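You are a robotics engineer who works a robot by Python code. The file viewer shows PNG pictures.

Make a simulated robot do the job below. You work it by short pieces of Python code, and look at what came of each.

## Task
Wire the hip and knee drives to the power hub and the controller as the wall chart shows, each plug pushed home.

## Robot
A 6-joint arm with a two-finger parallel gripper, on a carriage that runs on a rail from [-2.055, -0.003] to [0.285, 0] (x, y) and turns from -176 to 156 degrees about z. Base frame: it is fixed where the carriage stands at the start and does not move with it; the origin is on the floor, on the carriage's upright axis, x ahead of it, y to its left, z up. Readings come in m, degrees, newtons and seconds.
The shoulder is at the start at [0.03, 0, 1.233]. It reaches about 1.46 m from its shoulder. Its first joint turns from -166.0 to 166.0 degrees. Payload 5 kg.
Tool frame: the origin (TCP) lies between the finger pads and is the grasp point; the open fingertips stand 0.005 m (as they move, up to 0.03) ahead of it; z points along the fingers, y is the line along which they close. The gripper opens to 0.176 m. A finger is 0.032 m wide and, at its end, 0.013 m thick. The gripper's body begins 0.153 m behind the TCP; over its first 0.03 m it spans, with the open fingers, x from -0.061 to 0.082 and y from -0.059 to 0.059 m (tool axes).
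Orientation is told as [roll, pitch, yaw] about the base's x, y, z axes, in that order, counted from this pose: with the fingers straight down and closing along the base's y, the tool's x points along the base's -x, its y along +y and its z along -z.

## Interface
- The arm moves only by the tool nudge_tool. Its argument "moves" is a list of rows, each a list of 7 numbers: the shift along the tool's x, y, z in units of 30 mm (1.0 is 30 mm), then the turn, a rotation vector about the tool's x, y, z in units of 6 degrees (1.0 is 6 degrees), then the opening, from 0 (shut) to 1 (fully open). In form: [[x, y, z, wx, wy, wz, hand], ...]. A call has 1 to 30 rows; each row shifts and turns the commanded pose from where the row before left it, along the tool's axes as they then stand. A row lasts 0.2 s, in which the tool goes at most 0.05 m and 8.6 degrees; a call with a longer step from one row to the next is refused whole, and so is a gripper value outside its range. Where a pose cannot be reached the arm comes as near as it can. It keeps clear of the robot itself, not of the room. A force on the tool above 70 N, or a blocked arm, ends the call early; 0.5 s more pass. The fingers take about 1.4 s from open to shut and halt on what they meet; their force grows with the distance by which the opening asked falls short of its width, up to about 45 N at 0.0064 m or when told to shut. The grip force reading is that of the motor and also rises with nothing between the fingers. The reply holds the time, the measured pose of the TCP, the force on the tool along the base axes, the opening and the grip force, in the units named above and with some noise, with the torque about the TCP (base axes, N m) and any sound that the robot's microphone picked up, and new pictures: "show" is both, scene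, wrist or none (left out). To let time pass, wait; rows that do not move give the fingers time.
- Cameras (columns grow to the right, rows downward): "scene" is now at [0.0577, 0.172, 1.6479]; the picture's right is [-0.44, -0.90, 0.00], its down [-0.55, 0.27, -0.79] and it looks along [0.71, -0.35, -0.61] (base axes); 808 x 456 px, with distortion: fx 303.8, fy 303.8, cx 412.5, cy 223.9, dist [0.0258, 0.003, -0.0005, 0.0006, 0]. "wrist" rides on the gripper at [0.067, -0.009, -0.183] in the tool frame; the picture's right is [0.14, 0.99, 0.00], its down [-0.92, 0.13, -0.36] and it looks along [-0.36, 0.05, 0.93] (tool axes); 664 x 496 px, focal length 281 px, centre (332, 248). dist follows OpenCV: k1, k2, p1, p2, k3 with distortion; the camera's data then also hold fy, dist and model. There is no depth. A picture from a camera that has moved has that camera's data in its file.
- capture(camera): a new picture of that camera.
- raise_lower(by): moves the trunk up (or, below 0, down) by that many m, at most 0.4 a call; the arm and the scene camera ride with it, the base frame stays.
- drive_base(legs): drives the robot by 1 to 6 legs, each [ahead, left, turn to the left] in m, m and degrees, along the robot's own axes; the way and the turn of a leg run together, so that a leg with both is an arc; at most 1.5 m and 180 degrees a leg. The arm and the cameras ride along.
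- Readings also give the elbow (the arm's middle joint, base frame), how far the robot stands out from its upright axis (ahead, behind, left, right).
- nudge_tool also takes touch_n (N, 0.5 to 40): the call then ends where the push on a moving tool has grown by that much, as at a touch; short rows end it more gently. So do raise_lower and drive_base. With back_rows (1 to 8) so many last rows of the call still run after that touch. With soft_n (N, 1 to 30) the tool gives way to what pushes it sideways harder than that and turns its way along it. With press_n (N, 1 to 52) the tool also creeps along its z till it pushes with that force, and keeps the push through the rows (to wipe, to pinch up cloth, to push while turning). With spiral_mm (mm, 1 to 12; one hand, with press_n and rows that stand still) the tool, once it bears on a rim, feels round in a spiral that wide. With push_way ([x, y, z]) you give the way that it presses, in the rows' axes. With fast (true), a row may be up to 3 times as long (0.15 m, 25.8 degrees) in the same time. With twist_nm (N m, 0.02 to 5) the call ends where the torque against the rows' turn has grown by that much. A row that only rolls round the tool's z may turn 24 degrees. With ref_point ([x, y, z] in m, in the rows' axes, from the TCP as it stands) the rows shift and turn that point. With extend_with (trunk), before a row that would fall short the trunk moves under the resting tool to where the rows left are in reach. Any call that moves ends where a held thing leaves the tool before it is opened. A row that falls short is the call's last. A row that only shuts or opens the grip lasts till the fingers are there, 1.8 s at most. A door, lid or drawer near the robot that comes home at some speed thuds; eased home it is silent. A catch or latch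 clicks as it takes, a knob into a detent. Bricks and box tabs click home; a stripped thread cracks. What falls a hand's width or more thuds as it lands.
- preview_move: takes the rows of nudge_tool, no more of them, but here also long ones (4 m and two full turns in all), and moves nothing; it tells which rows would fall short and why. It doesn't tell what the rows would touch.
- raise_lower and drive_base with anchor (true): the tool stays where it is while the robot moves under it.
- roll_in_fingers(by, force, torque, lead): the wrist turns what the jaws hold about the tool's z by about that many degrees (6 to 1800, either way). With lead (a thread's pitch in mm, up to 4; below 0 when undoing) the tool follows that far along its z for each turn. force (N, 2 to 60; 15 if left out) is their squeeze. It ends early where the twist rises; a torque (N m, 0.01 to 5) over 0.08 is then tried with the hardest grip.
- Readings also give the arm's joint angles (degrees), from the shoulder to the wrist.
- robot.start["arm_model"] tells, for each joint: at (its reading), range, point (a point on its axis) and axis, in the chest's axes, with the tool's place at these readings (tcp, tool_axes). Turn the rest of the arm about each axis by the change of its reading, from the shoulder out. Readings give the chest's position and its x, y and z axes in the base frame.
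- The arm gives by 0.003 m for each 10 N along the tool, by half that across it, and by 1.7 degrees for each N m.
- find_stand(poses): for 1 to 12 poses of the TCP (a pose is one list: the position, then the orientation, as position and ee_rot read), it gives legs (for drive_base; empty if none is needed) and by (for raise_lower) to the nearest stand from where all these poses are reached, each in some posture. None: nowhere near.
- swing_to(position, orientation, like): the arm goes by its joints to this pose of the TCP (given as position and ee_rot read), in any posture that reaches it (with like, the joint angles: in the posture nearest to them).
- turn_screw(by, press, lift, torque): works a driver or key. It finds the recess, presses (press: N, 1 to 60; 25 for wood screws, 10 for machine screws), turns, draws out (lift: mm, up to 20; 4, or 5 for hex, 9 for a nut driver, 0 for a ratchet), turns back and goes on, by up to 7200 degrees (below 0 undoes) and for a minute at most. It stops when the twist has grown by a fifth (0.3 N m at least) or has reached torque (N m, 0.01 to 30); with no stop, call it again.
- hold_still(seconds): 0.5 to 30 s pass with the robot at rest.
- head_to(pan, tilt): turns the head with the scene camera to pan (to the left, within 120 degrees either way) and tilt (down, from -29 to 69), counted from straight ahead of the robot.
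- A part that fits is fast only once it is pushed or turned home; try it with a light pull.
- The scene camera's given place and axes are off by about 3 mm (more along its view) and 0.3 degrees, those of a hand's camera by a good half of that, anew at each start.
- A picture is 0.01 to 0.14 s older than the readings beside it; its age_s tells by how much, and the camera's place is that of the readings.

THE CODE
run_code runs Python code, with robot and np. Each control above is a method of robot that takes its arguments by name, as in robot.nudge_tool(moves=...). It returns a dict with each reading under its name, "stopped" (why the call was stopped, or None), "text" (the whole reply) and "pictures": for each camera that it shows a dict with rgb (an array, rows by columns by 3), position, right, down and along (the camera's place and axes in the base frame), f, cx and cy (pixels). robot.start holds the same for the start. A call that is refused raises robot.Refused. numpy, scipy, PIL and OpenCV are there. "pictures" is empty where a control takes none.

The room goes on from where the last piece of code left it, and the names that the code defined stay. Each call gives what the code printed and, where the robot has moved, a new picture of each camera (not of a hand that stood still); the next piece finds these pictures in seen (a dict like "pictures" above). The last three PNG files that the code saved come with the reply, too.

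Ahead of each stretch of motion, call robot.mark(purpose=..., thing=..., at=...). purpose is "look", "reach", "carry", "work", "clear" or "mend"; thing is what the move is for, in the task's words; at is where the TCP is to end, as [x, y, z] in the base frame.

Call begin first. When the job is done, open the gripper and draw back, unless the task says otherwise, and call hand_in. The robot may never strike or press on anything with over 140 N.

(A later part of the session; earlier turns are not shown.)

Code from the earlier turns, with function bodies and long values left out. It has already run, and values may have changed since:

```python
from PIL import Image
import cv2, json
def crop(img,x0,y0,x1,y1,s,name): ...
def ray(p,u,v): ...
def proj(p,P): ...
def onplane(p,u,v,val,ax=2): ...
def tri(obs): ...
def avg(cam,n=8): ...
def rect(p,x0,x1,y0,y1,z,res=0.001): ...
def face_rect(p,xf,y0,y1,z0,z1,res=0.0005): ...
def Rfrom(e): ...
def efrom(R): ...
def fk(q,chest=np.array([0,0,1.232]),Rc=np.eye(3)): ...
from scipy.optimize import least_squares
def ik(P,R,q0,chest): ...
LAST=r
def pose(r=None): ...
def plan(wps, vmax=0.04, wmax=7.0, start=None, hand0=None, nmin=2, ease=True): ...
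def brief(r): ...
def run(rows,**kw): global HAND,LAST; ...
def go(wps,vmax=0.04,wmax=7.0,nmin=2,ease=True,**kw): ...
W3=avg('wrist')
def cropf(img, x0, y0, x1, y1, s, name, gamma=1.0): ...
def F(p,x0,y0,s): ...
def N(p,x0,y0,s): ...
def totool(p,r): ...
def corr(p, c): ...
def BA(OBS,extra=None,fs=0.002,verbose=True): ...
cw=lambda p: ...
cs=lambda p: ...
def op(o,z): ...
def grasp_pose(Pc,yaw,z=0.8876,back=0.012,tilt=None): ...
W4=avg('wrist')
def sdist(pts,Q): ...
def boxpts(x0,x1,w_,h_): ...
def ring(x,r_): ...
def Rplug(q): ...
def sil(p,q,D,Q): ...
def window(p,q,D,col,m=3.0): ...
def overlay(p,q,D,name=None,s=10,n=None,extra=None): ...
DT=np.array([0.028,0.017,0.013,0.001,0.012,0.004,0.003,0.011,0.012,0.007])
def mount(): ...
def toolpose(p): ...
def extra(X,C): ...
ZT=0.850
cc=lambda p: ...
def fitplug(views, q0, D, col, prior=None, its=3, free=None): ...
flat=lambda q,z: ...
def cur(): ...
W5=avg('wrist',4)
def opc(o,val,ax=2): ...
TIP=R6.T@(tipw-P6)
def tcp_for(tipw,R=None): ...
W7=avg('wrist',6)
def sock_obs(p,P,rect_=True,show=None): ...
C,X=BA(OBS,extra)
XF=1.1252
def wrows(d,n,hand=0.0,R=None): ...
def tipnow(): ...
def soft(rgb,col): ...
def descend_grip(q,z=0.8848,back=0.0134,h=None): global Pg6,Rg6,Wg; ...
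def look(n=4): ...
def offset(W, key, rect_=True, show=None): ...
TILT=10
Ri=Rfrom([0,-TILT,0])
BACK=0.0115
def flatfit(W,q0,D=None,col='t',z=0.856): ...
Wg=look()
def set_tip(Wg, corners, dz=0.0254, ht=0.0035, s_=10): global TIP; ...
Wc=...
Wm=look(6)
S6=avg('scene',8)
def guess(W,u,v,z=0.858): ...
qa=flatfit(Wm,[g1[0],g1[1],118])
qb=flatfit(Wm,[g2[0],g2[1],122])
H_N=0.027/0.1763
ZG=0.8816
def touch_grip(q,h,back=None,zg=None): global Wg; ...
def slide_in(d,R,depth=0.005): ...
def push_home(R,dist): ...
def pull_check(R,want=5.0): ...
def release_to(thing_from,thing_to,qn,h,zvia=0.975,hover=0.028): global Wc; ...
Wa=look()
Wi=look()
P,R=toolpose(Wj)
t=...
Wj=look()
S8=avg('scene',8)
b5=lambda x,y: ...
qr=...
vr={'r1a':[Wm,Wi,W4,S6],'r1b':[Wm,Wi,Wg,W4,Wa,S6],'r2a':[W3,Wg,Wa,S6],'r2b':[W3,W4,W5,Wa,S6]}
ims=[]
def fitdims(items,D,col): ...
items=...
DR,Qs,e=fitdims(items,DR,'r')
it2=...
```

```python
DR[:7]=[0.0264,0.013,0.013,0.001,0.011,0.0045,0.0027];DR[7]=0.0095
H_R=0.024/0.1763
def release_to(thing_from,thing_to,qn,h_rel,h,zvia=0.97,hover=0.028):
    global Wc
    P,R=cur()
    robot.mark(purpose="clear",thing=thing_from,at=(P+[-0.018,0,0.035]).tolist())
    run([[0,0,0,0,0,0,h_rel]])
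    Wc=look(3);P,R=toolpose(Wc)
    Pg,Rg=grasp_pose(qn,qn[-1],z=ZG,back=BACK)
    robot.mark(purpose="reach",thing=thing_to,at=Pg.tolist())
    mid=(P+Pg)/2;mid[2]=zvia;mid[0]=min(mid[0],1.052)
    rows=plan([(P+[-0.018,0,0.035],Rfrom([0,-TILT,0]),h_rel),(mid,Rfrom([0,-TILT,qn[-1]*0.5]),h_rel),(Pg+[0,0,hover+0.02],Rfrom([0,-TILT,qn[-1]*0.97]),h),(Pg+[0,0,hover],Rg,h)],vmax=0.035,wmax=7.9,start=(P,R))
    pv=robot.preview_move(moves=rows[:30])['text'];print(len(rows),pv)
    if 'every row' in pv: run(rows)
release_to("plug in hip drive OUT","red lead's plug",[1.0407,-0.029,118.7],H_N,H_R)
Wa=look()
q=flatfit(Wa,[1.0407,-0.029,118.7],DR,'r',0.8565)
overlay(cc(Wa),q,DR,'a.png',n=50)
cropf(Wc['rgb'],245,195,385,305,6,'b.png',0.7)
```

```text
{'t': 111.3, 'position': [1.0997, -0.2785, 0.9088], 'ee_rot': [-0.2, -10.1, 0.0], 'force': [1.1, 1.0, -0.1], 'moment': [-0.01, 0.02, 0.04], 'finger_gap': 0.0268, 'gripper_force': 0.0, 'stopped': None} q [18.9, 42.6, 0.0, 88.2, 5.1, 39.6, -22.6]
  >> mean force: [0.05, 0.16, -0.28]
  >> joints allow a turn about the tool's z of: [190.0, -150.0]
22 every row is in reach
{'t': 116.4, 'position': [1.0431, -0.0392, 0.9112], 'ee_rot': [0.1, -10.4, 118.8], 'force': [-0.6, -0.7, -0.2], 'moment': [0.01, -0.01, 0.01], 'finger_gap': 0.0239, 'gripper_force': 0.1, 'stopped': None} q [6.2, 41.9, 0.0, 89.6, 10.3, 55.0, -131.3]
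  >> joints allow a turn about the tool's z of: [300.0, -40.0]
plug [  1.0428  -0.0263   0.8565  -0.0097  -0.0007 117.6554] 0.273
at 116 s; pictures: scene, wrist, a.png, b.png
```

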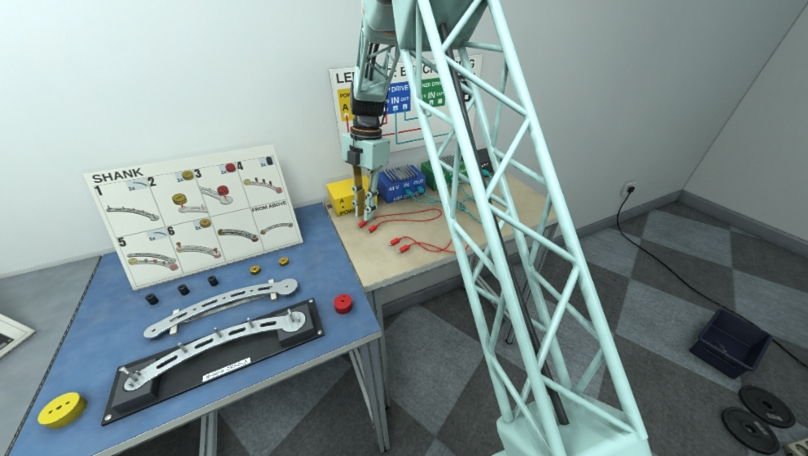

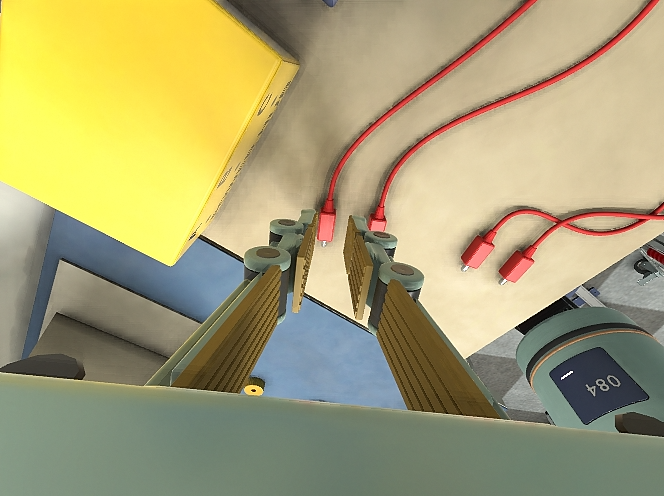

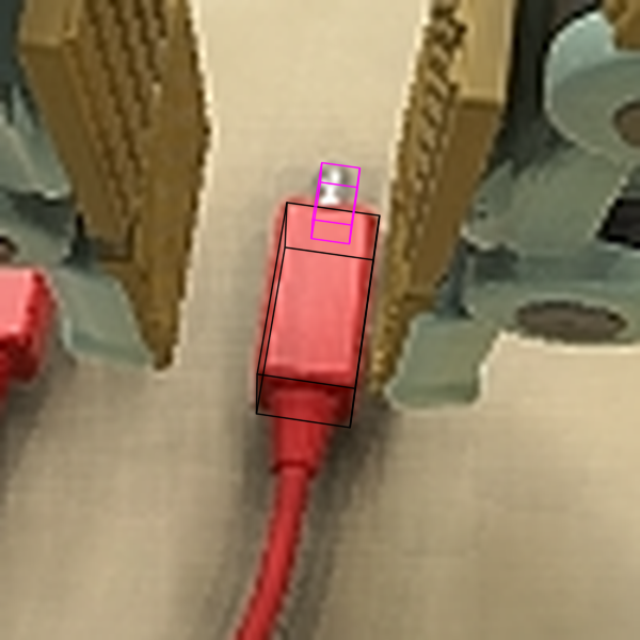

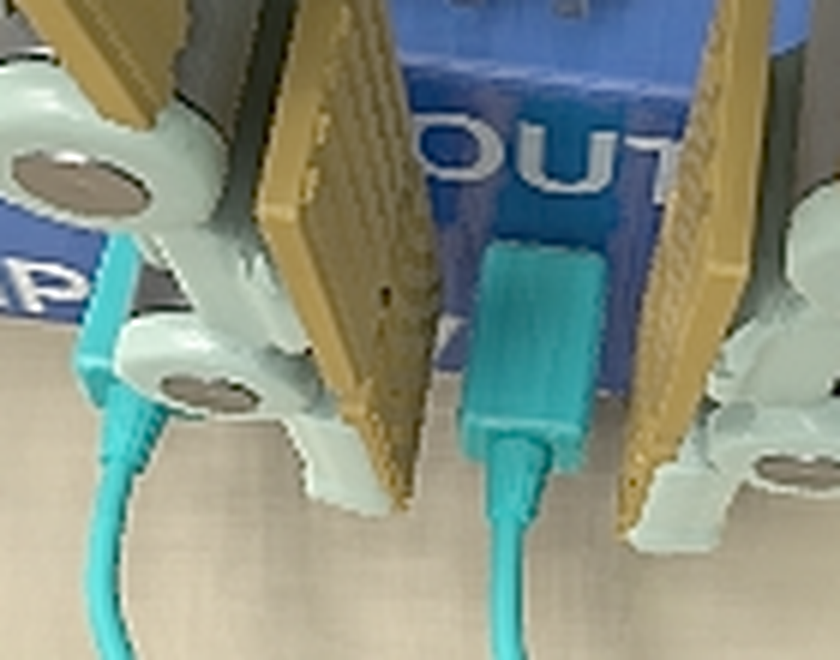

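```python
def soft(rgb,col):
    a=rgb.astype(float)
    if col=='t':
        v=(a[...,1]-a[...,0])/(a[...,1]+a[...,0]+1); return np.clip((v+0.02)/0.30,0,1)
    v=(a[...,0]-a[...,1])/(a[...,1]+a[...,0]+1)-0.3*(a[...,1]-a[...,2])/(a[...,1]+a[...,2]+1); return np.clip((v-0.02)/0.30,0,1)
q=flatfit(Wa,q,DR,'r',0.8565)
overlay(cc(Wa),q,DR,'b.png',n=50)
touch_grip(q,H_R)
cropf(Wg['rgb'],285,205,385,305,10,'a.png')
```

```text
plug [  1.0423  -0.0256   0.8565  -0.0122  -0.001  116.2389] 0.308
{'t': 119.0, 'position': [1.0468, -0.0363, 0.8812], 'ee_rot': [0.2, -9.7, 116.2], 'force': [-0.5, -0.2, 0.5], 'moment': [0.0, 0.0, -0.01], 'finger_gap': 0.0239, 'gripper_force': 0.0, 'stopped': "stopped in row 10: the force on the tool changed by as much as was asked; the commanded pose now lies on the row's line, as far along as the tool got"} q [5.9, 43.4, 0.0, 90.5, 10.5, 51.9, -129.1]
  >> joints allow a turn about the tool's z of: [300.0, -40.0]
  >> stopped in row 10: the force on the tool changed by as much as was asked; the commanded pose now lies on the row's line, as far along as the tool got
touch z 0.8805578984648612
{'t': 119.8, 'position': [1.0468, -0.0363, 0.8811], 'ee_rot': [0.2, -9.7, 116.2], 'force': [0.6, 0.4, -0.3], 'moment': [0.0, 0.01, 0.01], 'finger_gap': 0.0139, 'gripper_force': 44.1, 'stopped': None} q [5.9, 43.4, 0.0, 90.5, 10.6, 51.9, -129.1]
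  >> joints allow a turn about the tool's z of: [300.0, -40.0]
[ 1.0454 -0.0365  0.88  ] [  0.2072  -9.9793 116.1829] aim [ 1.0473 -0.0359  0.8816]
at 120 s; pictures: scene, wrist, b.png, a.png
```

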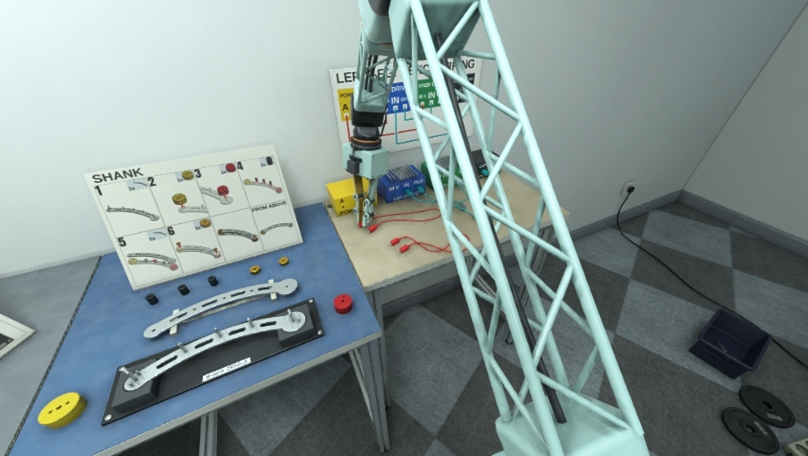

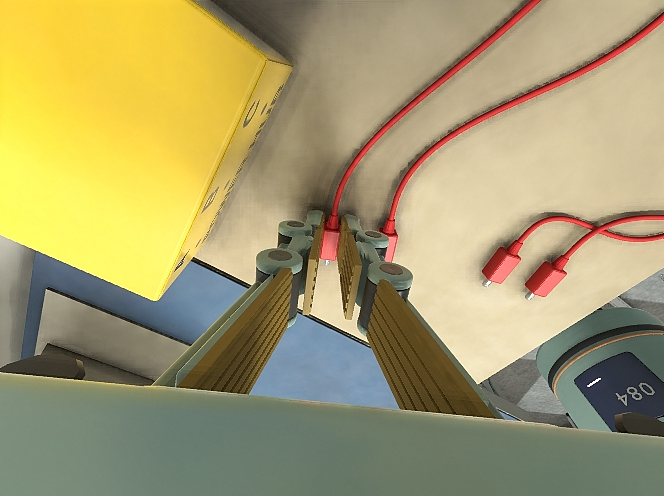

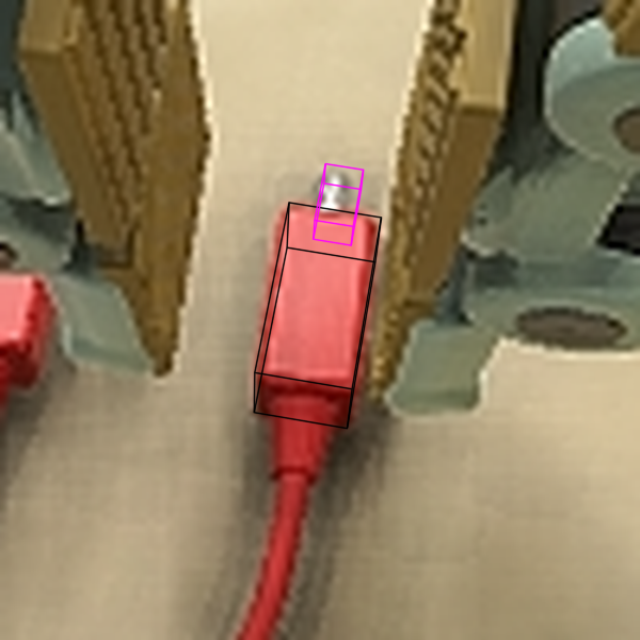

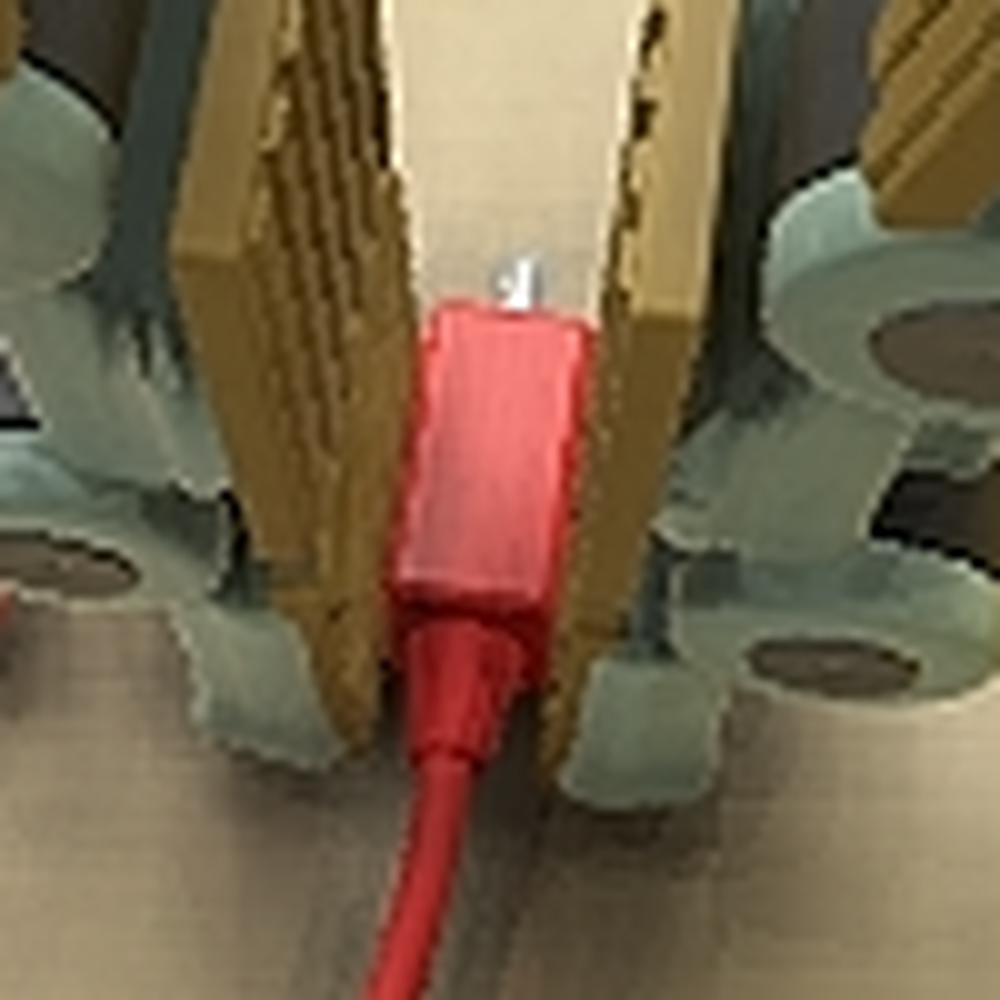

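```python
def set_tip_red(Wg,pin,body):
    global TIP
    set_tip(Wg,[pin],dz=0.0249,ht=0.0024);t1=TIP.copy()
    set_tip(Wg,body,dz=0.0249,ht=0.0062);P,R=toolpose(Wg);ax=R.T@(Rfrom([0,0,efrom(R)[2]])@np.array([-1.,0,0]))
    print('pin length',(t1-TIP)@ax)
    TIP=TIP+ax*0.0095;TIP[1]=(TIP[1]+t1[1])/2;print('TIP',TIP)
set_tip_red(Wg,(517,250),[(432,298),(595,320)])
ZS=0.8850
P,R=cur()
Pt=tcp_for([XF-0.009,X['h48'][1]+0.0007,ZS])
robot.mark(purpose="carry",thing="red lead's plug to hip drive 48 V",at=tcp_for([XF,X['h48'][1],ZS]).tolist())
rows=plan([(P+[0.002,-0.004,0.035],Rfrom([0,-TILT,110]),0),([1.058,-0.105,0.94],Rfrom([0,-TILT,55]),0),(Pt+[-0.012,0.008,0.008],Rfrom([0,-TILT,4]),0),(Pt,Ri,0)],vmax=0.02,wmax=7,start=(P,R))
print(len(rows));run(rows)
Wi=look(6);sh=[]
d,o=offset(Wi,'h48',False,sh)
cropf(Wi['rgb'],300,190,370,290,10,'a.png',0.8);Image.fromarray(sh[0]).save('b.png')
```

```text
TIP [-0.029   0.0006  0.0304]
TIP [-0.0207 -0.      0.0289]
pin length 0.00837386931678076
TIP [-0.0301  0.0003  0.0306]
20
{'t': 124.3, 'position': [1.0832, -0.1791, 0.9101], 'ee_rot': [-0.3, -10.4, 0.1], 'force': [-0.2, 0.4, 0.2], 'moment': [-0.01, -0.02, 0.0], 'finger_gap': 0.0139, 'gripper_force': 44.3, 'stopped': None} q [12.6, 39.4, 0.0, 95.1, 3.5, 35.4, -15.4]
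  >> joints allow a turn about the tool's z of: [180.0, -150.0]
tool [ 1.0819 -0.1788  0.9117] [ -0.3235 -10.4416   0.1517] tip [ 1.117  -0.1786  0.8871] socket [ 1.1252 -0.1781  0.885 ] 0.81 socket-tip mm [ 8.1897  0.488  -2.1193]
at 124 s; pictures: scene, wrist, a.png, b.png
```

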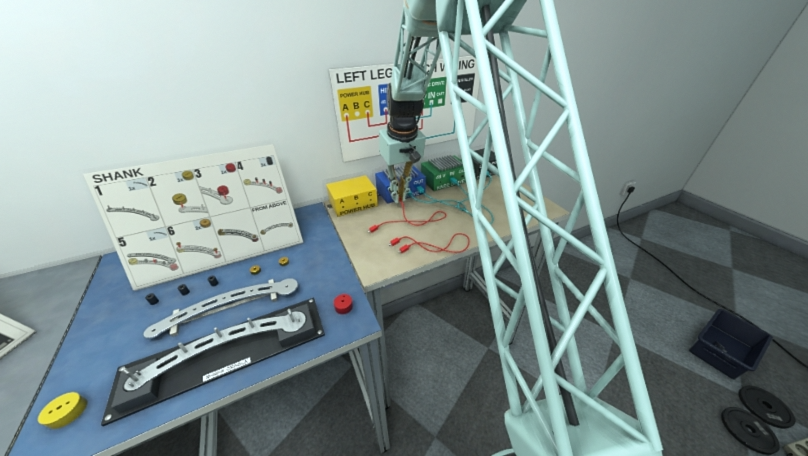

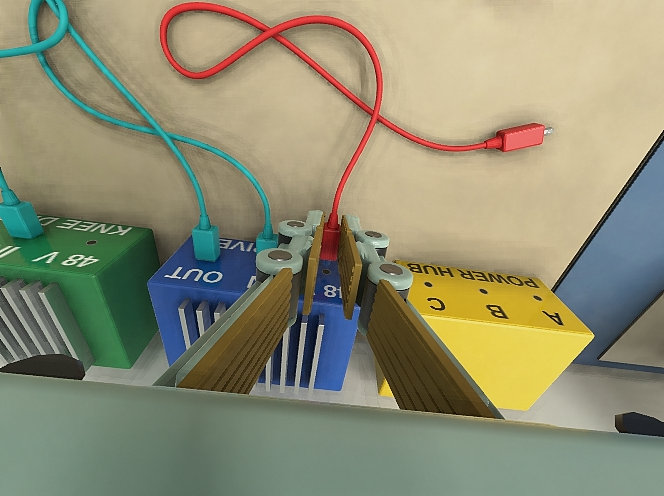

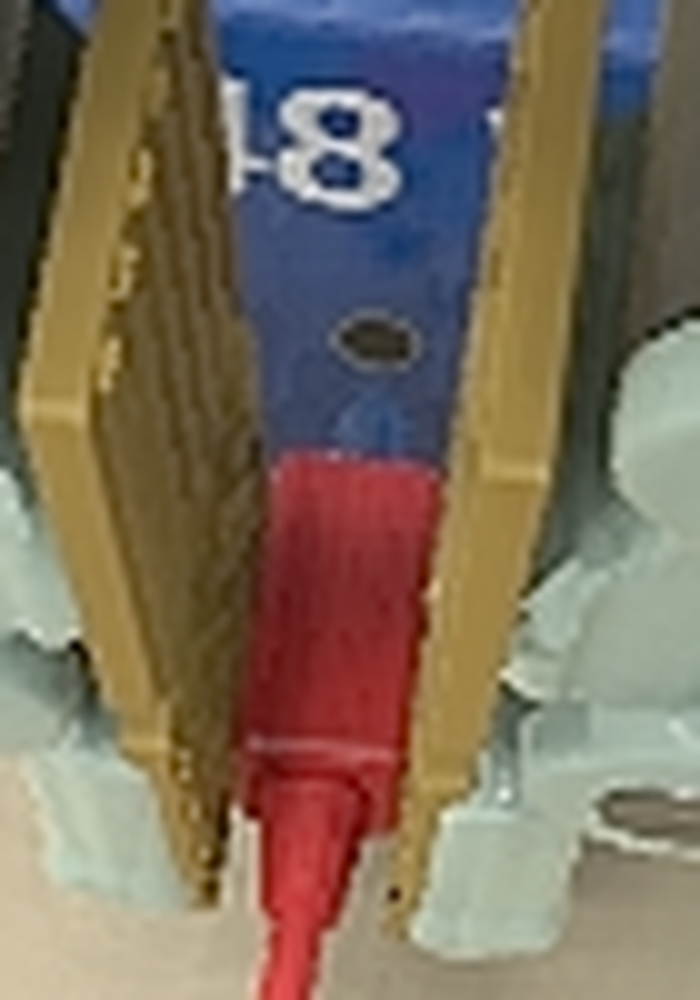

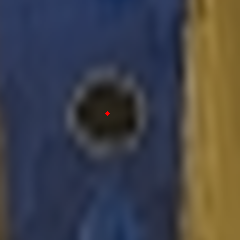

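```python
P,R=toolpose(Wi);d=np.array([0.0078,0.0005,-0.0012])
robot.mark(purpose="work",thing="red lead's plug into hip drive 48 V",at=tcp_for([XF+0.009,-0.1785,ZS]).tolist())
t=slide_in(d,R,0.004)
if t[0]>1.1272:
    t=push_home(R,1.134-t[0]+0.007)
Wj=look()
cropf(Wj['rgb'],300,200,370,290,10,'a.png',0.7)
```

```text
{'t': 125.9, 'position': [1.0932, -0.1788, 0.9096], 'ee_rot': [-0.3, -10.1, 0.1], 'force': [-4.4, -0.7, -1.3], 'moment': [0.02, 0.16, 0.01], 'finger_gap': 0.0139, 'gripper_force': 44.4, 'stopped': None} q [12.4, 40.2, 0.0, 93.5, 3.2, 36.4, -15.0]
  >> joints allow a turn about the tool's z of: [180.0, -150.0]
tip [ 1.1267 -0.1773  0.8849]
at 126 s; pictures: scene, wrist, a.png
```

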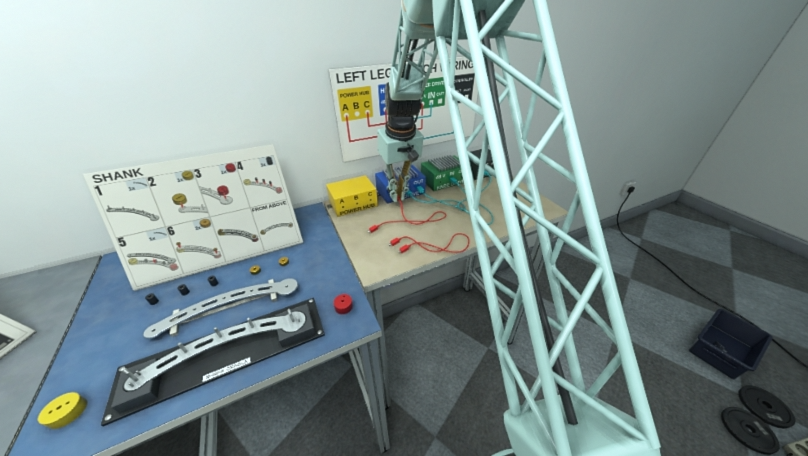

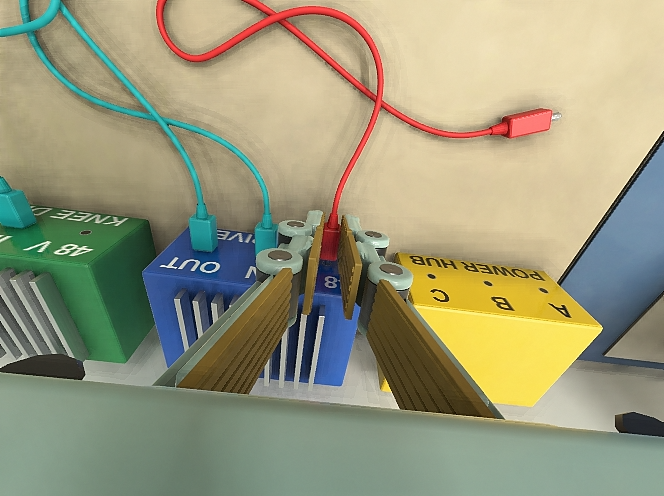

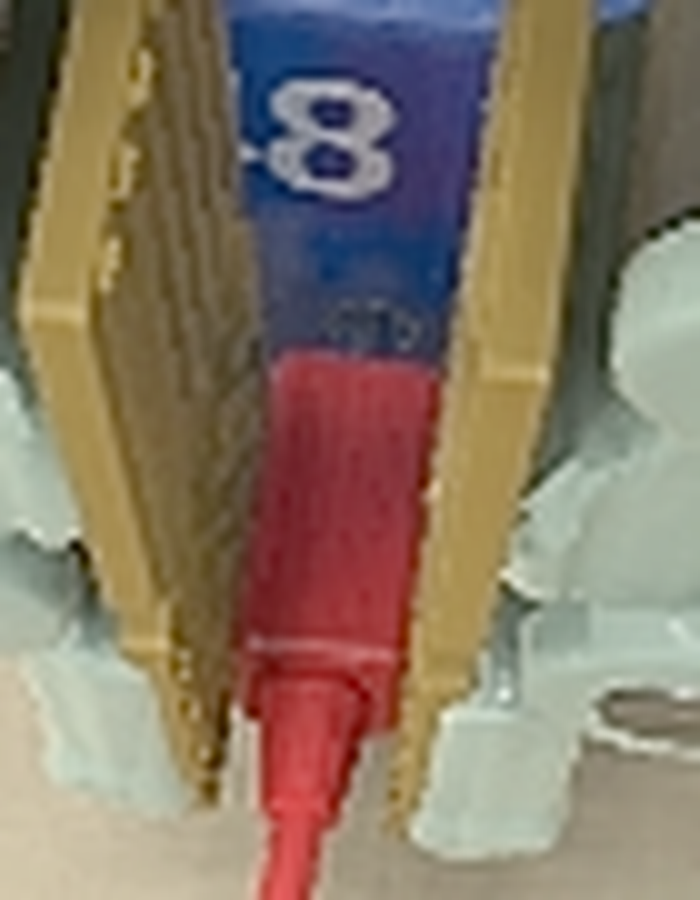

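```python
P,R=toolpose(Wj)
run(wrows([0.001,-0.0002,-0.0003],1,R=R)+wrows([0.0115,0,0],9,R=R),touch_n=20);t=tipnow();print(t)
Wj=look()
cropf(Wj['rgb'],300,200,370,290,10,'a.png',0.7)
```

```text
{'t': 128.1, 'position': [1.099, -0.1785, 0.9101], 'ee_rot': [0.2, -9.3, 0.0], 'force': [-19.5, -0.7, 0.8], 'moment': [0.01, 0.31, 0.0], 'finger_gap': 0.0139, 'gripper_force': 44.7, 'stopped': None} q [12.4, 41.1, 0.0, 91.4, 3.4, 38.6, -14.9]
  >> joints allow a turn about the tool's z of: [180.0, -150.0]
  >> heard: snap
[ 1.134  -0.1795  0.8857]
at 128 s; pictures: scene, wrist, a.png
```

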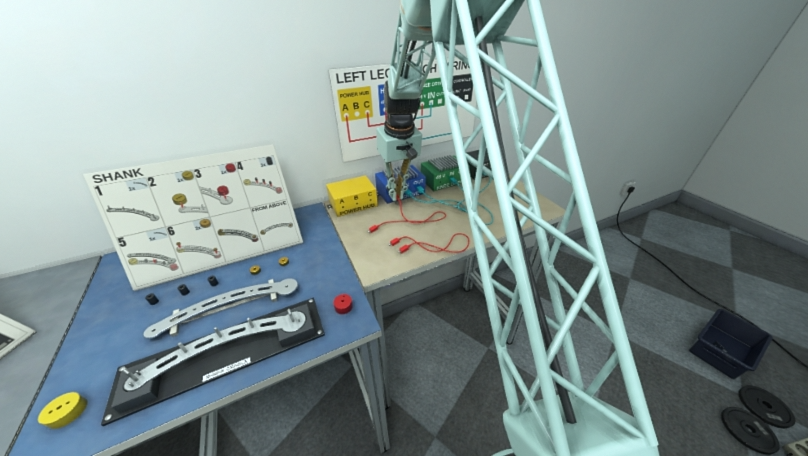

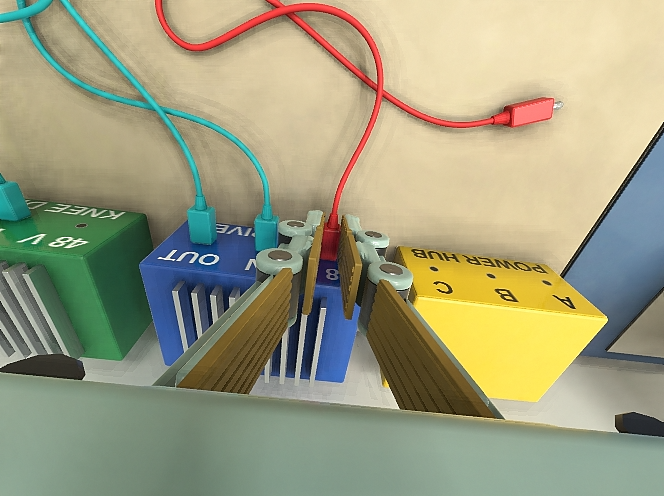

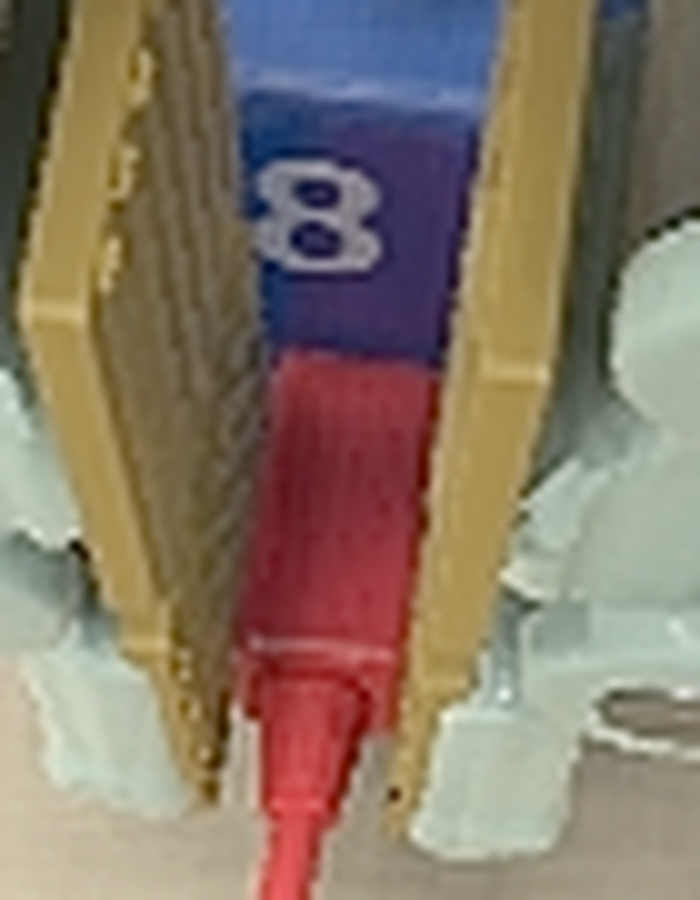

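```python
P,R=toolpose(Wj)
robot.mark(purpose="work",thing="plug in hip drive 48 V: light pull",at=(P-[0.001,0,0]).tolist())
t=pull_check(R,4.5)
Wk=look();cropf(Wk['rgb'],300,200,370,290,7,'a.png',0.7)
g=onplane(cc(Wi),522,137,0.858);qn=flatfit(Wi,[g[0],g[1],118],DR,'r',0.8565)
sh=[]
for k,y in(('pC',-0.089),('pB',-0.039),('pA',0.011)):
    for W in (Wi,Wk):
        o,Q,sc_=sock_obs(W,np.array([XF,y,0.885]),False,sh);print(k,Q,round(sc_,2))
    X[k]=np.array([XF,Q[1],0.884])
Image.fromarray(np.hstack(sh)).save('b.png')
```

```text
{'t': 129.6, 'position': [1.0985, -0.1784, 0.9096], 'ee_rot': [-0.1, -10.2, 0.1], 'force': [2.0, -2.5, -1.6], 'moment': [-0.02, -0.04, -0.04], 'finger_gap': 0.0139, 'gripper_force': 45.4, 'stopped': None} q [12.4, 40.6, 0.0, 92.6, 3.5, 36.8, -15.0]
  >> mean force: [2.27, -1.78, -0.92]
  >> joints allow a turn about the tool's z of: [180.0, -150.0]
tip before/after [ 1.134  -0.1795  0.8857] [ 1.1345 -0.1769  0.8843]
plug [  1.0024  -0.05     0.8565   0.0129  -0.0038 112.1594] 0.269
pC [ 1.1252 -0.0882  0.8851] 0.99
pC [ 1.1252 -0.0875  0.8845] 0.97
pB [ 1.1252 -0.0383  0.8852] 0.99
pB [ 1.1252 -0.0377  0.8847] 0.98
pA [1.1252 0.0115 0.8853] 0.97
pA [1.1252 0.0119 0.8849] 0.97
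at 130 s; pictures: scene, wrist, a.png, b.png
```

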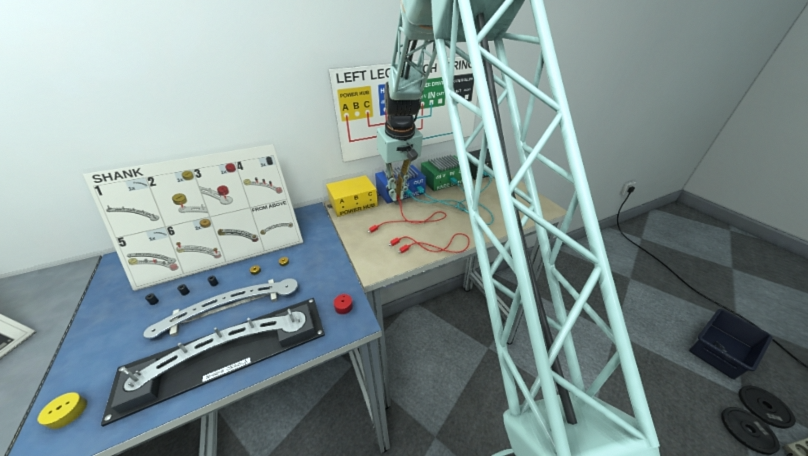

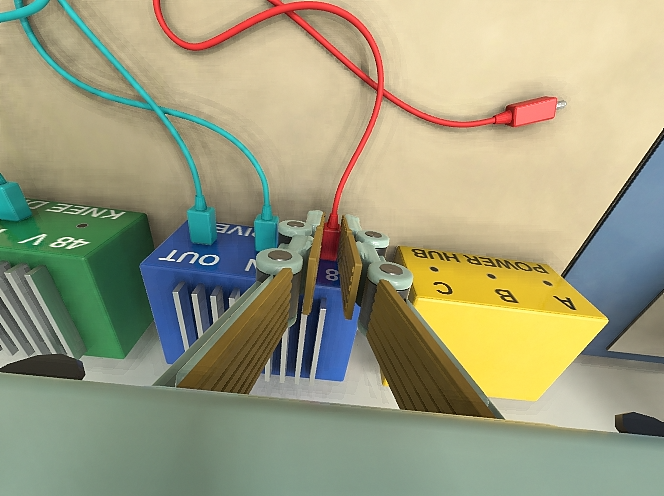

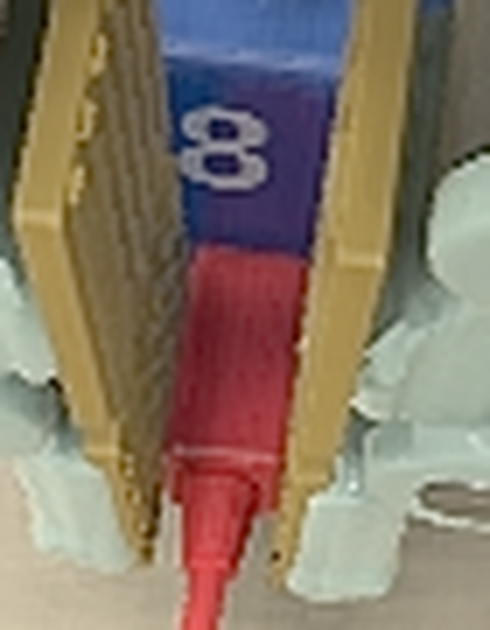

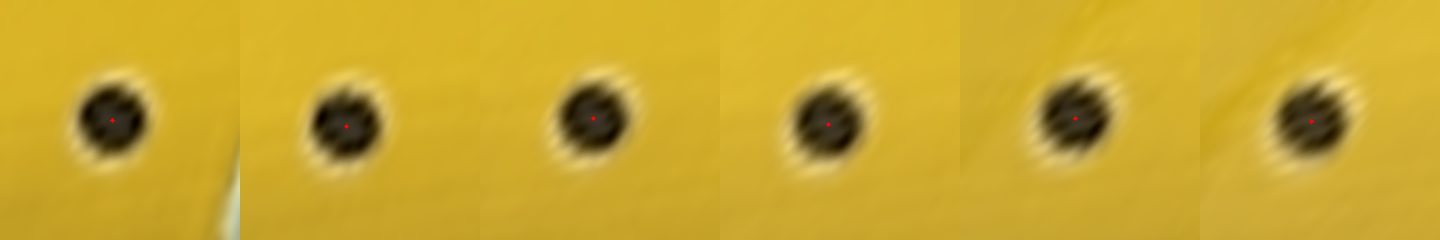

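```python
X['pC'][1]=-0.0885;X['pB'][1]=-0.0385;X['pA'][1]=0.0115
release_to("plug in hip drive 48 V","red lead's other plug",[1.0024,-0.05,112.2],H_R,H_R,zvia=0.965)
Wa=look()
q=flatfit(Wa,[1.0024,-0.05,112.2],DR,'r',0.8565)
overlay(cc(Wa),q,DR,'a.png',n=50)
cropf(Wc['rgb'],285,195,425,305,6,'b.png',0.7)
```

```text
{'t': 130.4, 'position': [1.0983, -0.1779, 0.9106], 'ee_rot': [-0.1, -10.2, 0.1], 'force': [-0.2, 0.0, 0.5], 'moment': [-0.03, -0.02, 0.0], 'finger_gap': 0.0235, 'gripper_force': 0.1, 'stopped': None} q [12.4, 40.5, 0.0, 92.8, 3.6, 36.6, -15.0]
  >> mean force: [1.03, -0.72, -0.51]
  >> joints allow a turn about the tool's z of: [180.0, -150.0]
21 every row is in reach
{'t': 135.1, 'position': [1.007, -0.0636, 0.9096], 'ee_rot': [0.2, -10.1, 112.3], 'force': [0.0, -0.4, -0.9], 'moment': [-0.03, 0.0, 0.02], 'finger_gap': 0.0235, 'gripper_force': 0.1, 'stopped': None} q [8.3, 39.2, 0.0, 95.7, 11.1, 51.0, -127.9]
  >> joints allow a turn about the tool's z of: [300.0, -40.0]
plug [  1.0008  -0.0507   0.8565  -0.0106  -0.0012 108.5452] 0.246
at 135 s; pictures: scene, wrist, a.png, b.png
```

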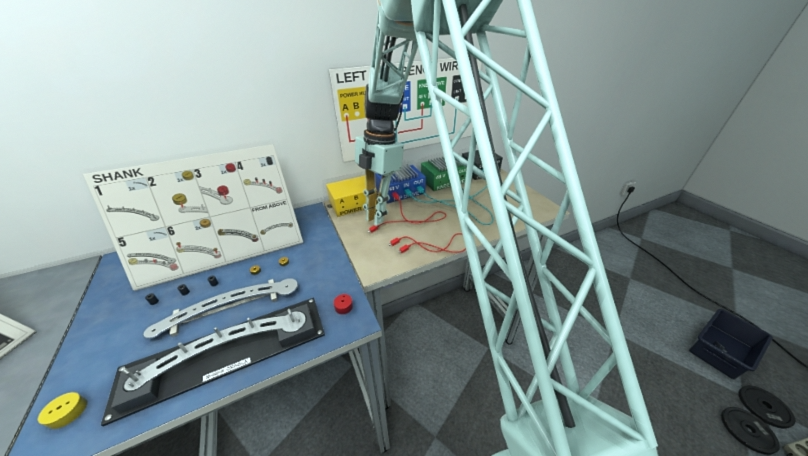

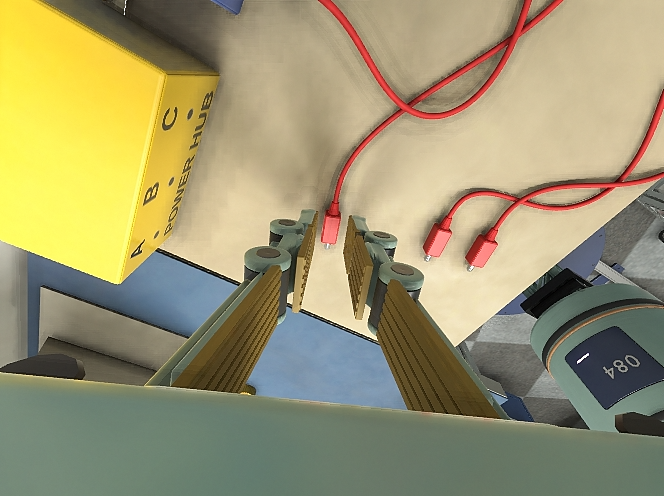

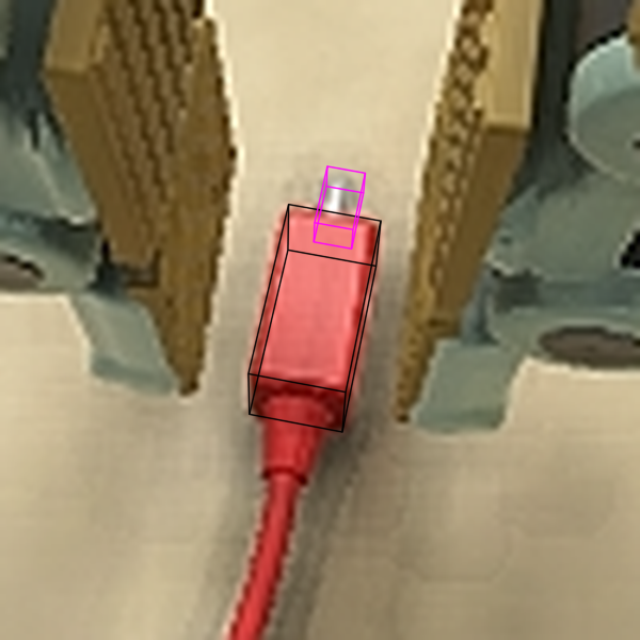

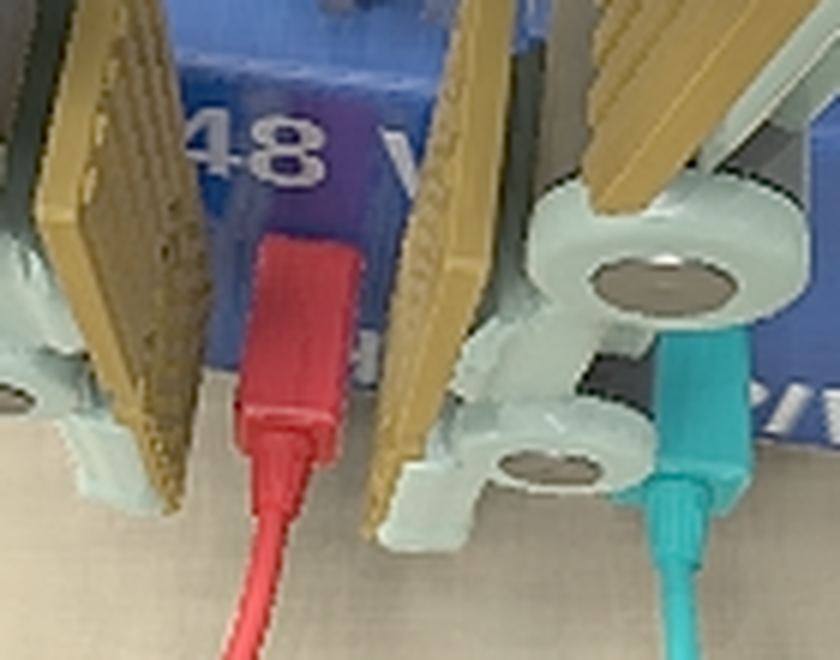

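```python
touch_grip(q,H_R)
cropf(Wg['rgb'],285,205,385,305,10,'a.png')
```

```text
{'t': 137.6, 'position': [1.0061, -0.0605, 0.881], 'ee_rot': [0.1, -9.9, 108.5], 'force': [-1.0, -0.3, 0.9], 'moment': [0.02, 0.0, -0.01], 'finger_gap': 0.0235, 'gripper_force': 0.1, 'stopped': "stopped in row 9: the force on the tool changed by as much as was asked; the commanded pose now lies on the row's line, as far along as the tool got"} q [8.2, 40.4, 0.0, 97.5, 12.0, 47.2, -125.3]
  >> joints allow a turn about the tool's z of: [290.0, -40.0]
  >> stopped in row 9: the force on the tool changed by as much as was asked; the commanded pose now lies on the row's line, as far along as the tool got
touch z 0.8821001838270119
{'t': 138.5, 'position': [1.0061, -0.0605, 0.881], 'ee_rot': [0.1, -9.9, 108.5], 'force': [0.3, 0.9, -0.1], 'moment': [0.06, -0.02, 0.02], 'finger_gap': 0.0141, 'gripper_force': 44.9, 'stopped': None} q [8.2, 40.4, 0.0, 97.5, 12.0, 47.2, -125.3]
  >> joints allow a turn about the tool's z of: [290.0, -40.0]
[ 1.0057 -0.0598  0.8831] [ -0.0806  -9.8747 108.6238] aim [ 1.0044 -0.0616  0.8816]
at 139 s; pictures: scene, wrist, a.png
```

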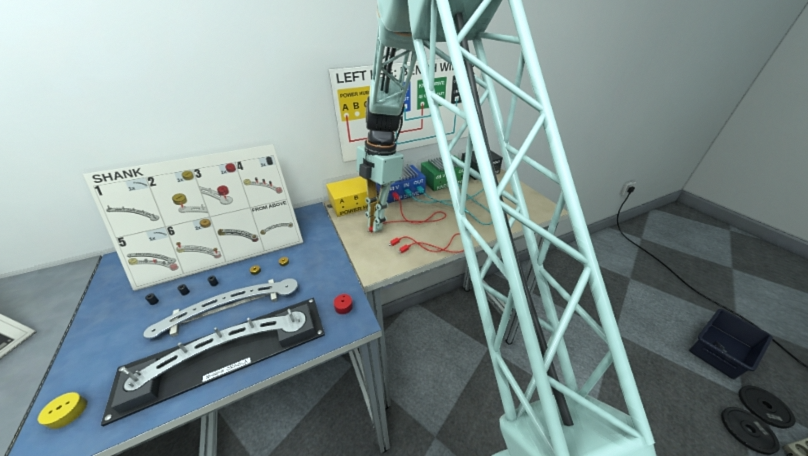

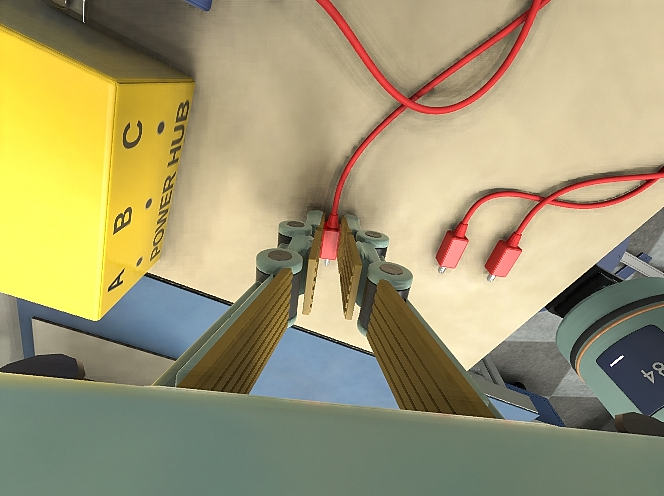

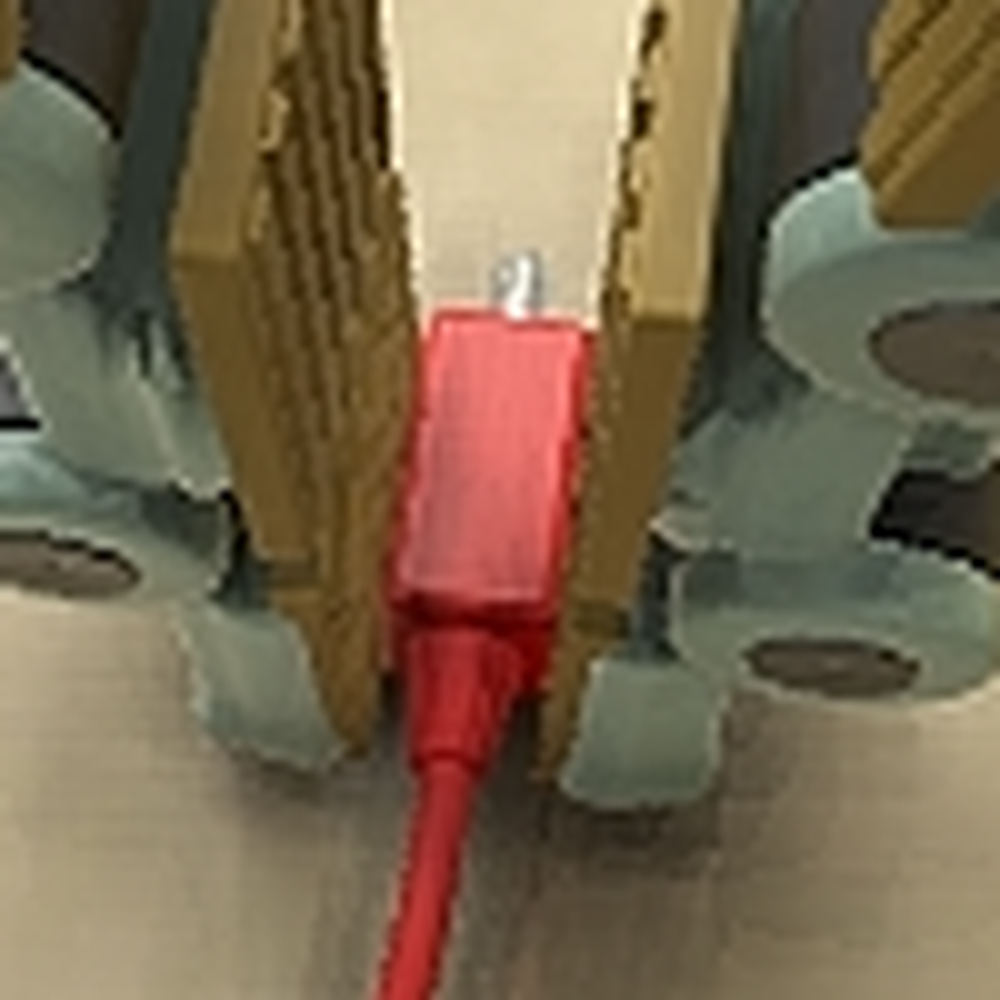

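```python
set_tip_red(Wg,(517,252),[(432,304),(595,326)])
def curavg():
    P,R=cur();return (P+np.array(LAST['position']))/2,R
P,R=curavg()
Pt=tcp_for([XF-0.009,X['pC'][1],ZS])
robot.mark(purpose="carry",thing="red lead's plug to power hub C",at=tcp_for([XF,X['pC'][1],ZS]).tolist())
rows=plan([(P+[0.004,0.002,0.025],Rfrom([0,-TILT,100]),0),([1.042,-0.068,0.92],Rfrom([0,-TILT,50]),0),(Pt+[-0.010,0.003,0.003],Rfrom([0,-TILT,4]),0),(Pt,Ri,0)],vmax=0.02,wmax=7,start=(P,R))
print(len(rows));run(rows)
Wi=look(6);sh=[]
d,o=offset(Wi,'pC',False,sh)
def blend(d):
    # use the TCP reading as a second estimate of x and z
    P,R=toolpose(Wi);e=(np.array(LAST['position'])-P)/2
    dz_vis=d[2]+e[0]*1.6; dz_read=0.8849-((P+R@TIP)[2]+e[2])
    out=np.array([d[0]-e[0],d[1],(dz_vis+dz_read)/2]);print('vis',dz_vis,'read',dz_read,'->',out*1000);return out
d=blend(d)
cropf(Wi['rgb'],300,190,370,290,10,'a.png',0.8);Image.fromarray(sh[0]).save('b.png')
```

```text
TIP [-0.0288  0.0007  0.0303]
TIP [-0.0202  0.      0.0288]
pin length 0.008729182632236336
TIP [-0.0295  0.0003  0.0304]
18
{'t': 142.6, 'position': [1.0818, -0.0903, 0.9091], 'ee_rot': [-0.1, -9.9, -0.1], 'force': [0.1, -0.1, 0.2], 'moment': [0.02, -0.01, 0.05], 'finger_gap': 0.0141, 'gripper_force': 44.5, 'stopped': None} q [6.5, 38.6, 0.0, 97.2, 1.7, 34.4, -7.8]
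  >> joints allow a turn about the tool's z of: [180.0, -160.0]
tool [ 1.0793 -0.0911  0.91  ] [-0.1532 -9.992   0.0624] tip [ 1.1136 -0.0908  0.8852] socket [ 1.1252 -0.0884  0.8823] 0.94 socket-tip mm [11.5624  2.3682 -2.9117]
vis -0.0008817607360673829 read 0.00017134087228121153 -> [10.2937  2.3682 -0.3552]
at 143 s; pictures: scene, wrist, a.png, b.png
```

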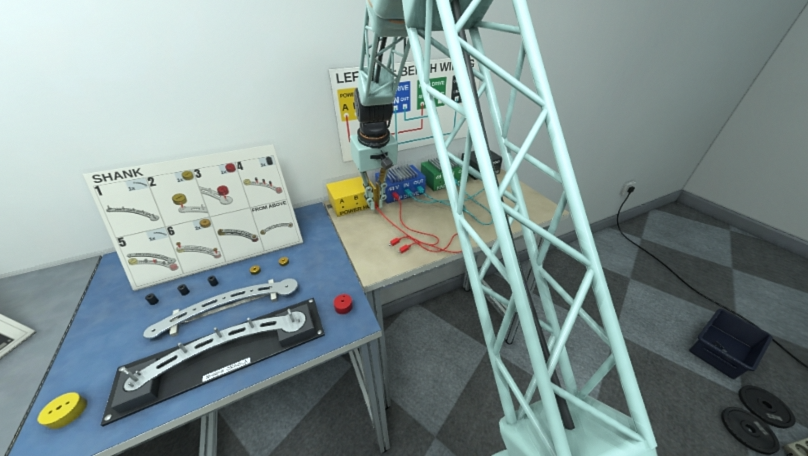

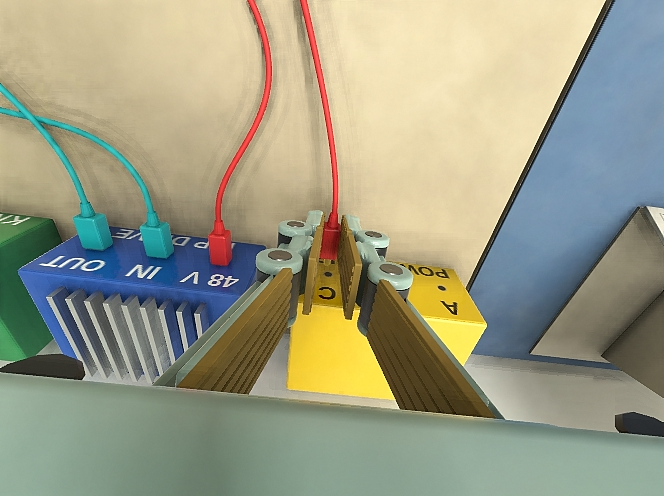

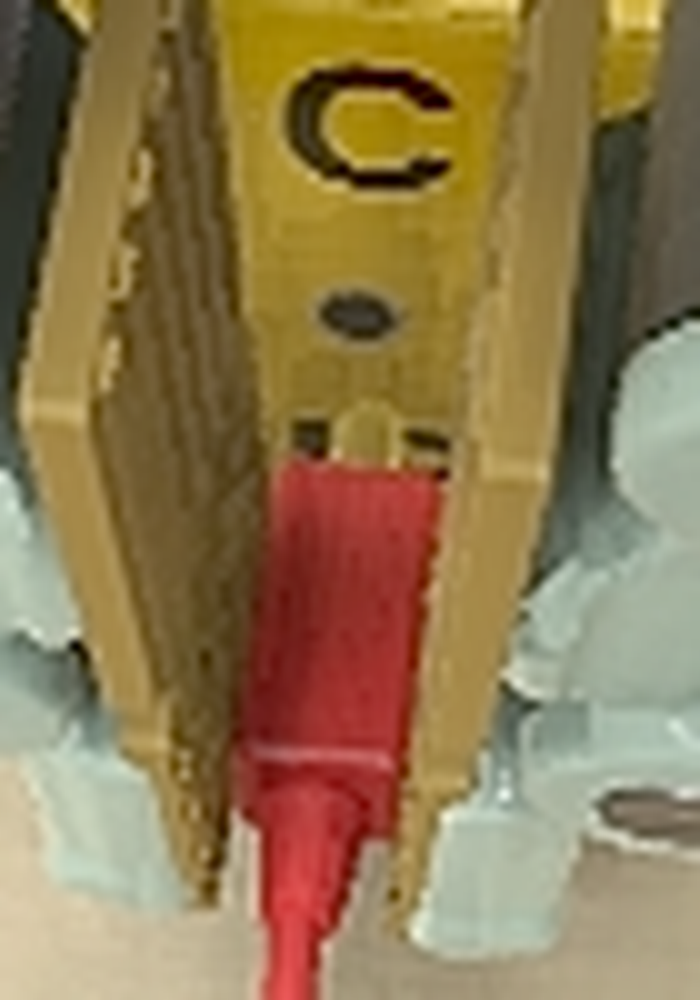

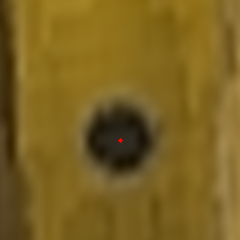

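```python
P,R=toolpose(Wi);d[1]=0.0022
robot.mark(purpose="work",thing="red lead's plug into power hub C",at=tcp_for([XF+0.009,-0.0885,ZS]).tolist())
def insert_red(d,R):
    t=slide_in(d,R,0.0045)
    tx=(t[0]+LAST['position'][0]+(R@TIP)[0])/2;print('tip x',tx)
    if tx>1.1268:
        t=push_home(R,1.134-tx+0.007)
        if 'snap' in LAST['text']:
            pull_check(R,5.5);return True
    return False
print(insert_red(d,R))
Wj=look()
cropf(Wj['rgb'],300,200,370,290,10,'a.png',0.7)
S9=avg('scene',8);S9['cam']=0
Image.fromarray(rect(cc(S9),0.75,1.2,-0.75,0.1,ZT+.006,0.0007)).save('b.png')
```

```text
{'t': 144.3, 'position': [1.0911, -0.0874, 0.9095], 'ee_rot': [-0.1, -10.0, 0.1], 'force': [-0.4, -0.1, 3.2], 'moment': [0.0, -0.06, -0.02], 'finger_gap': 0.0141, 'gripper_force': 44.7, 'stopped': "stopped in row 6: the force on the tool changed by as much as was asked; the commanded pose now lies on the row's line, as far along as the tool got"} q [6.2, 39.2, 0.0, 95.8, 1.6, 34.9, -7.5]
  >> joints allow a turn about the tool's z of: [180.0, -160.0]
  >> stopped in row 6: the force on the tool changed by as much as was asked; the commanded pose now lies on the row's line, as far along as the tool got
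tip [ 1.1259 -0.0878  0.8853]
tip x 1.1256806761059577
False
at 144 s; pictures: scene, wrist, a.png, b.png
```

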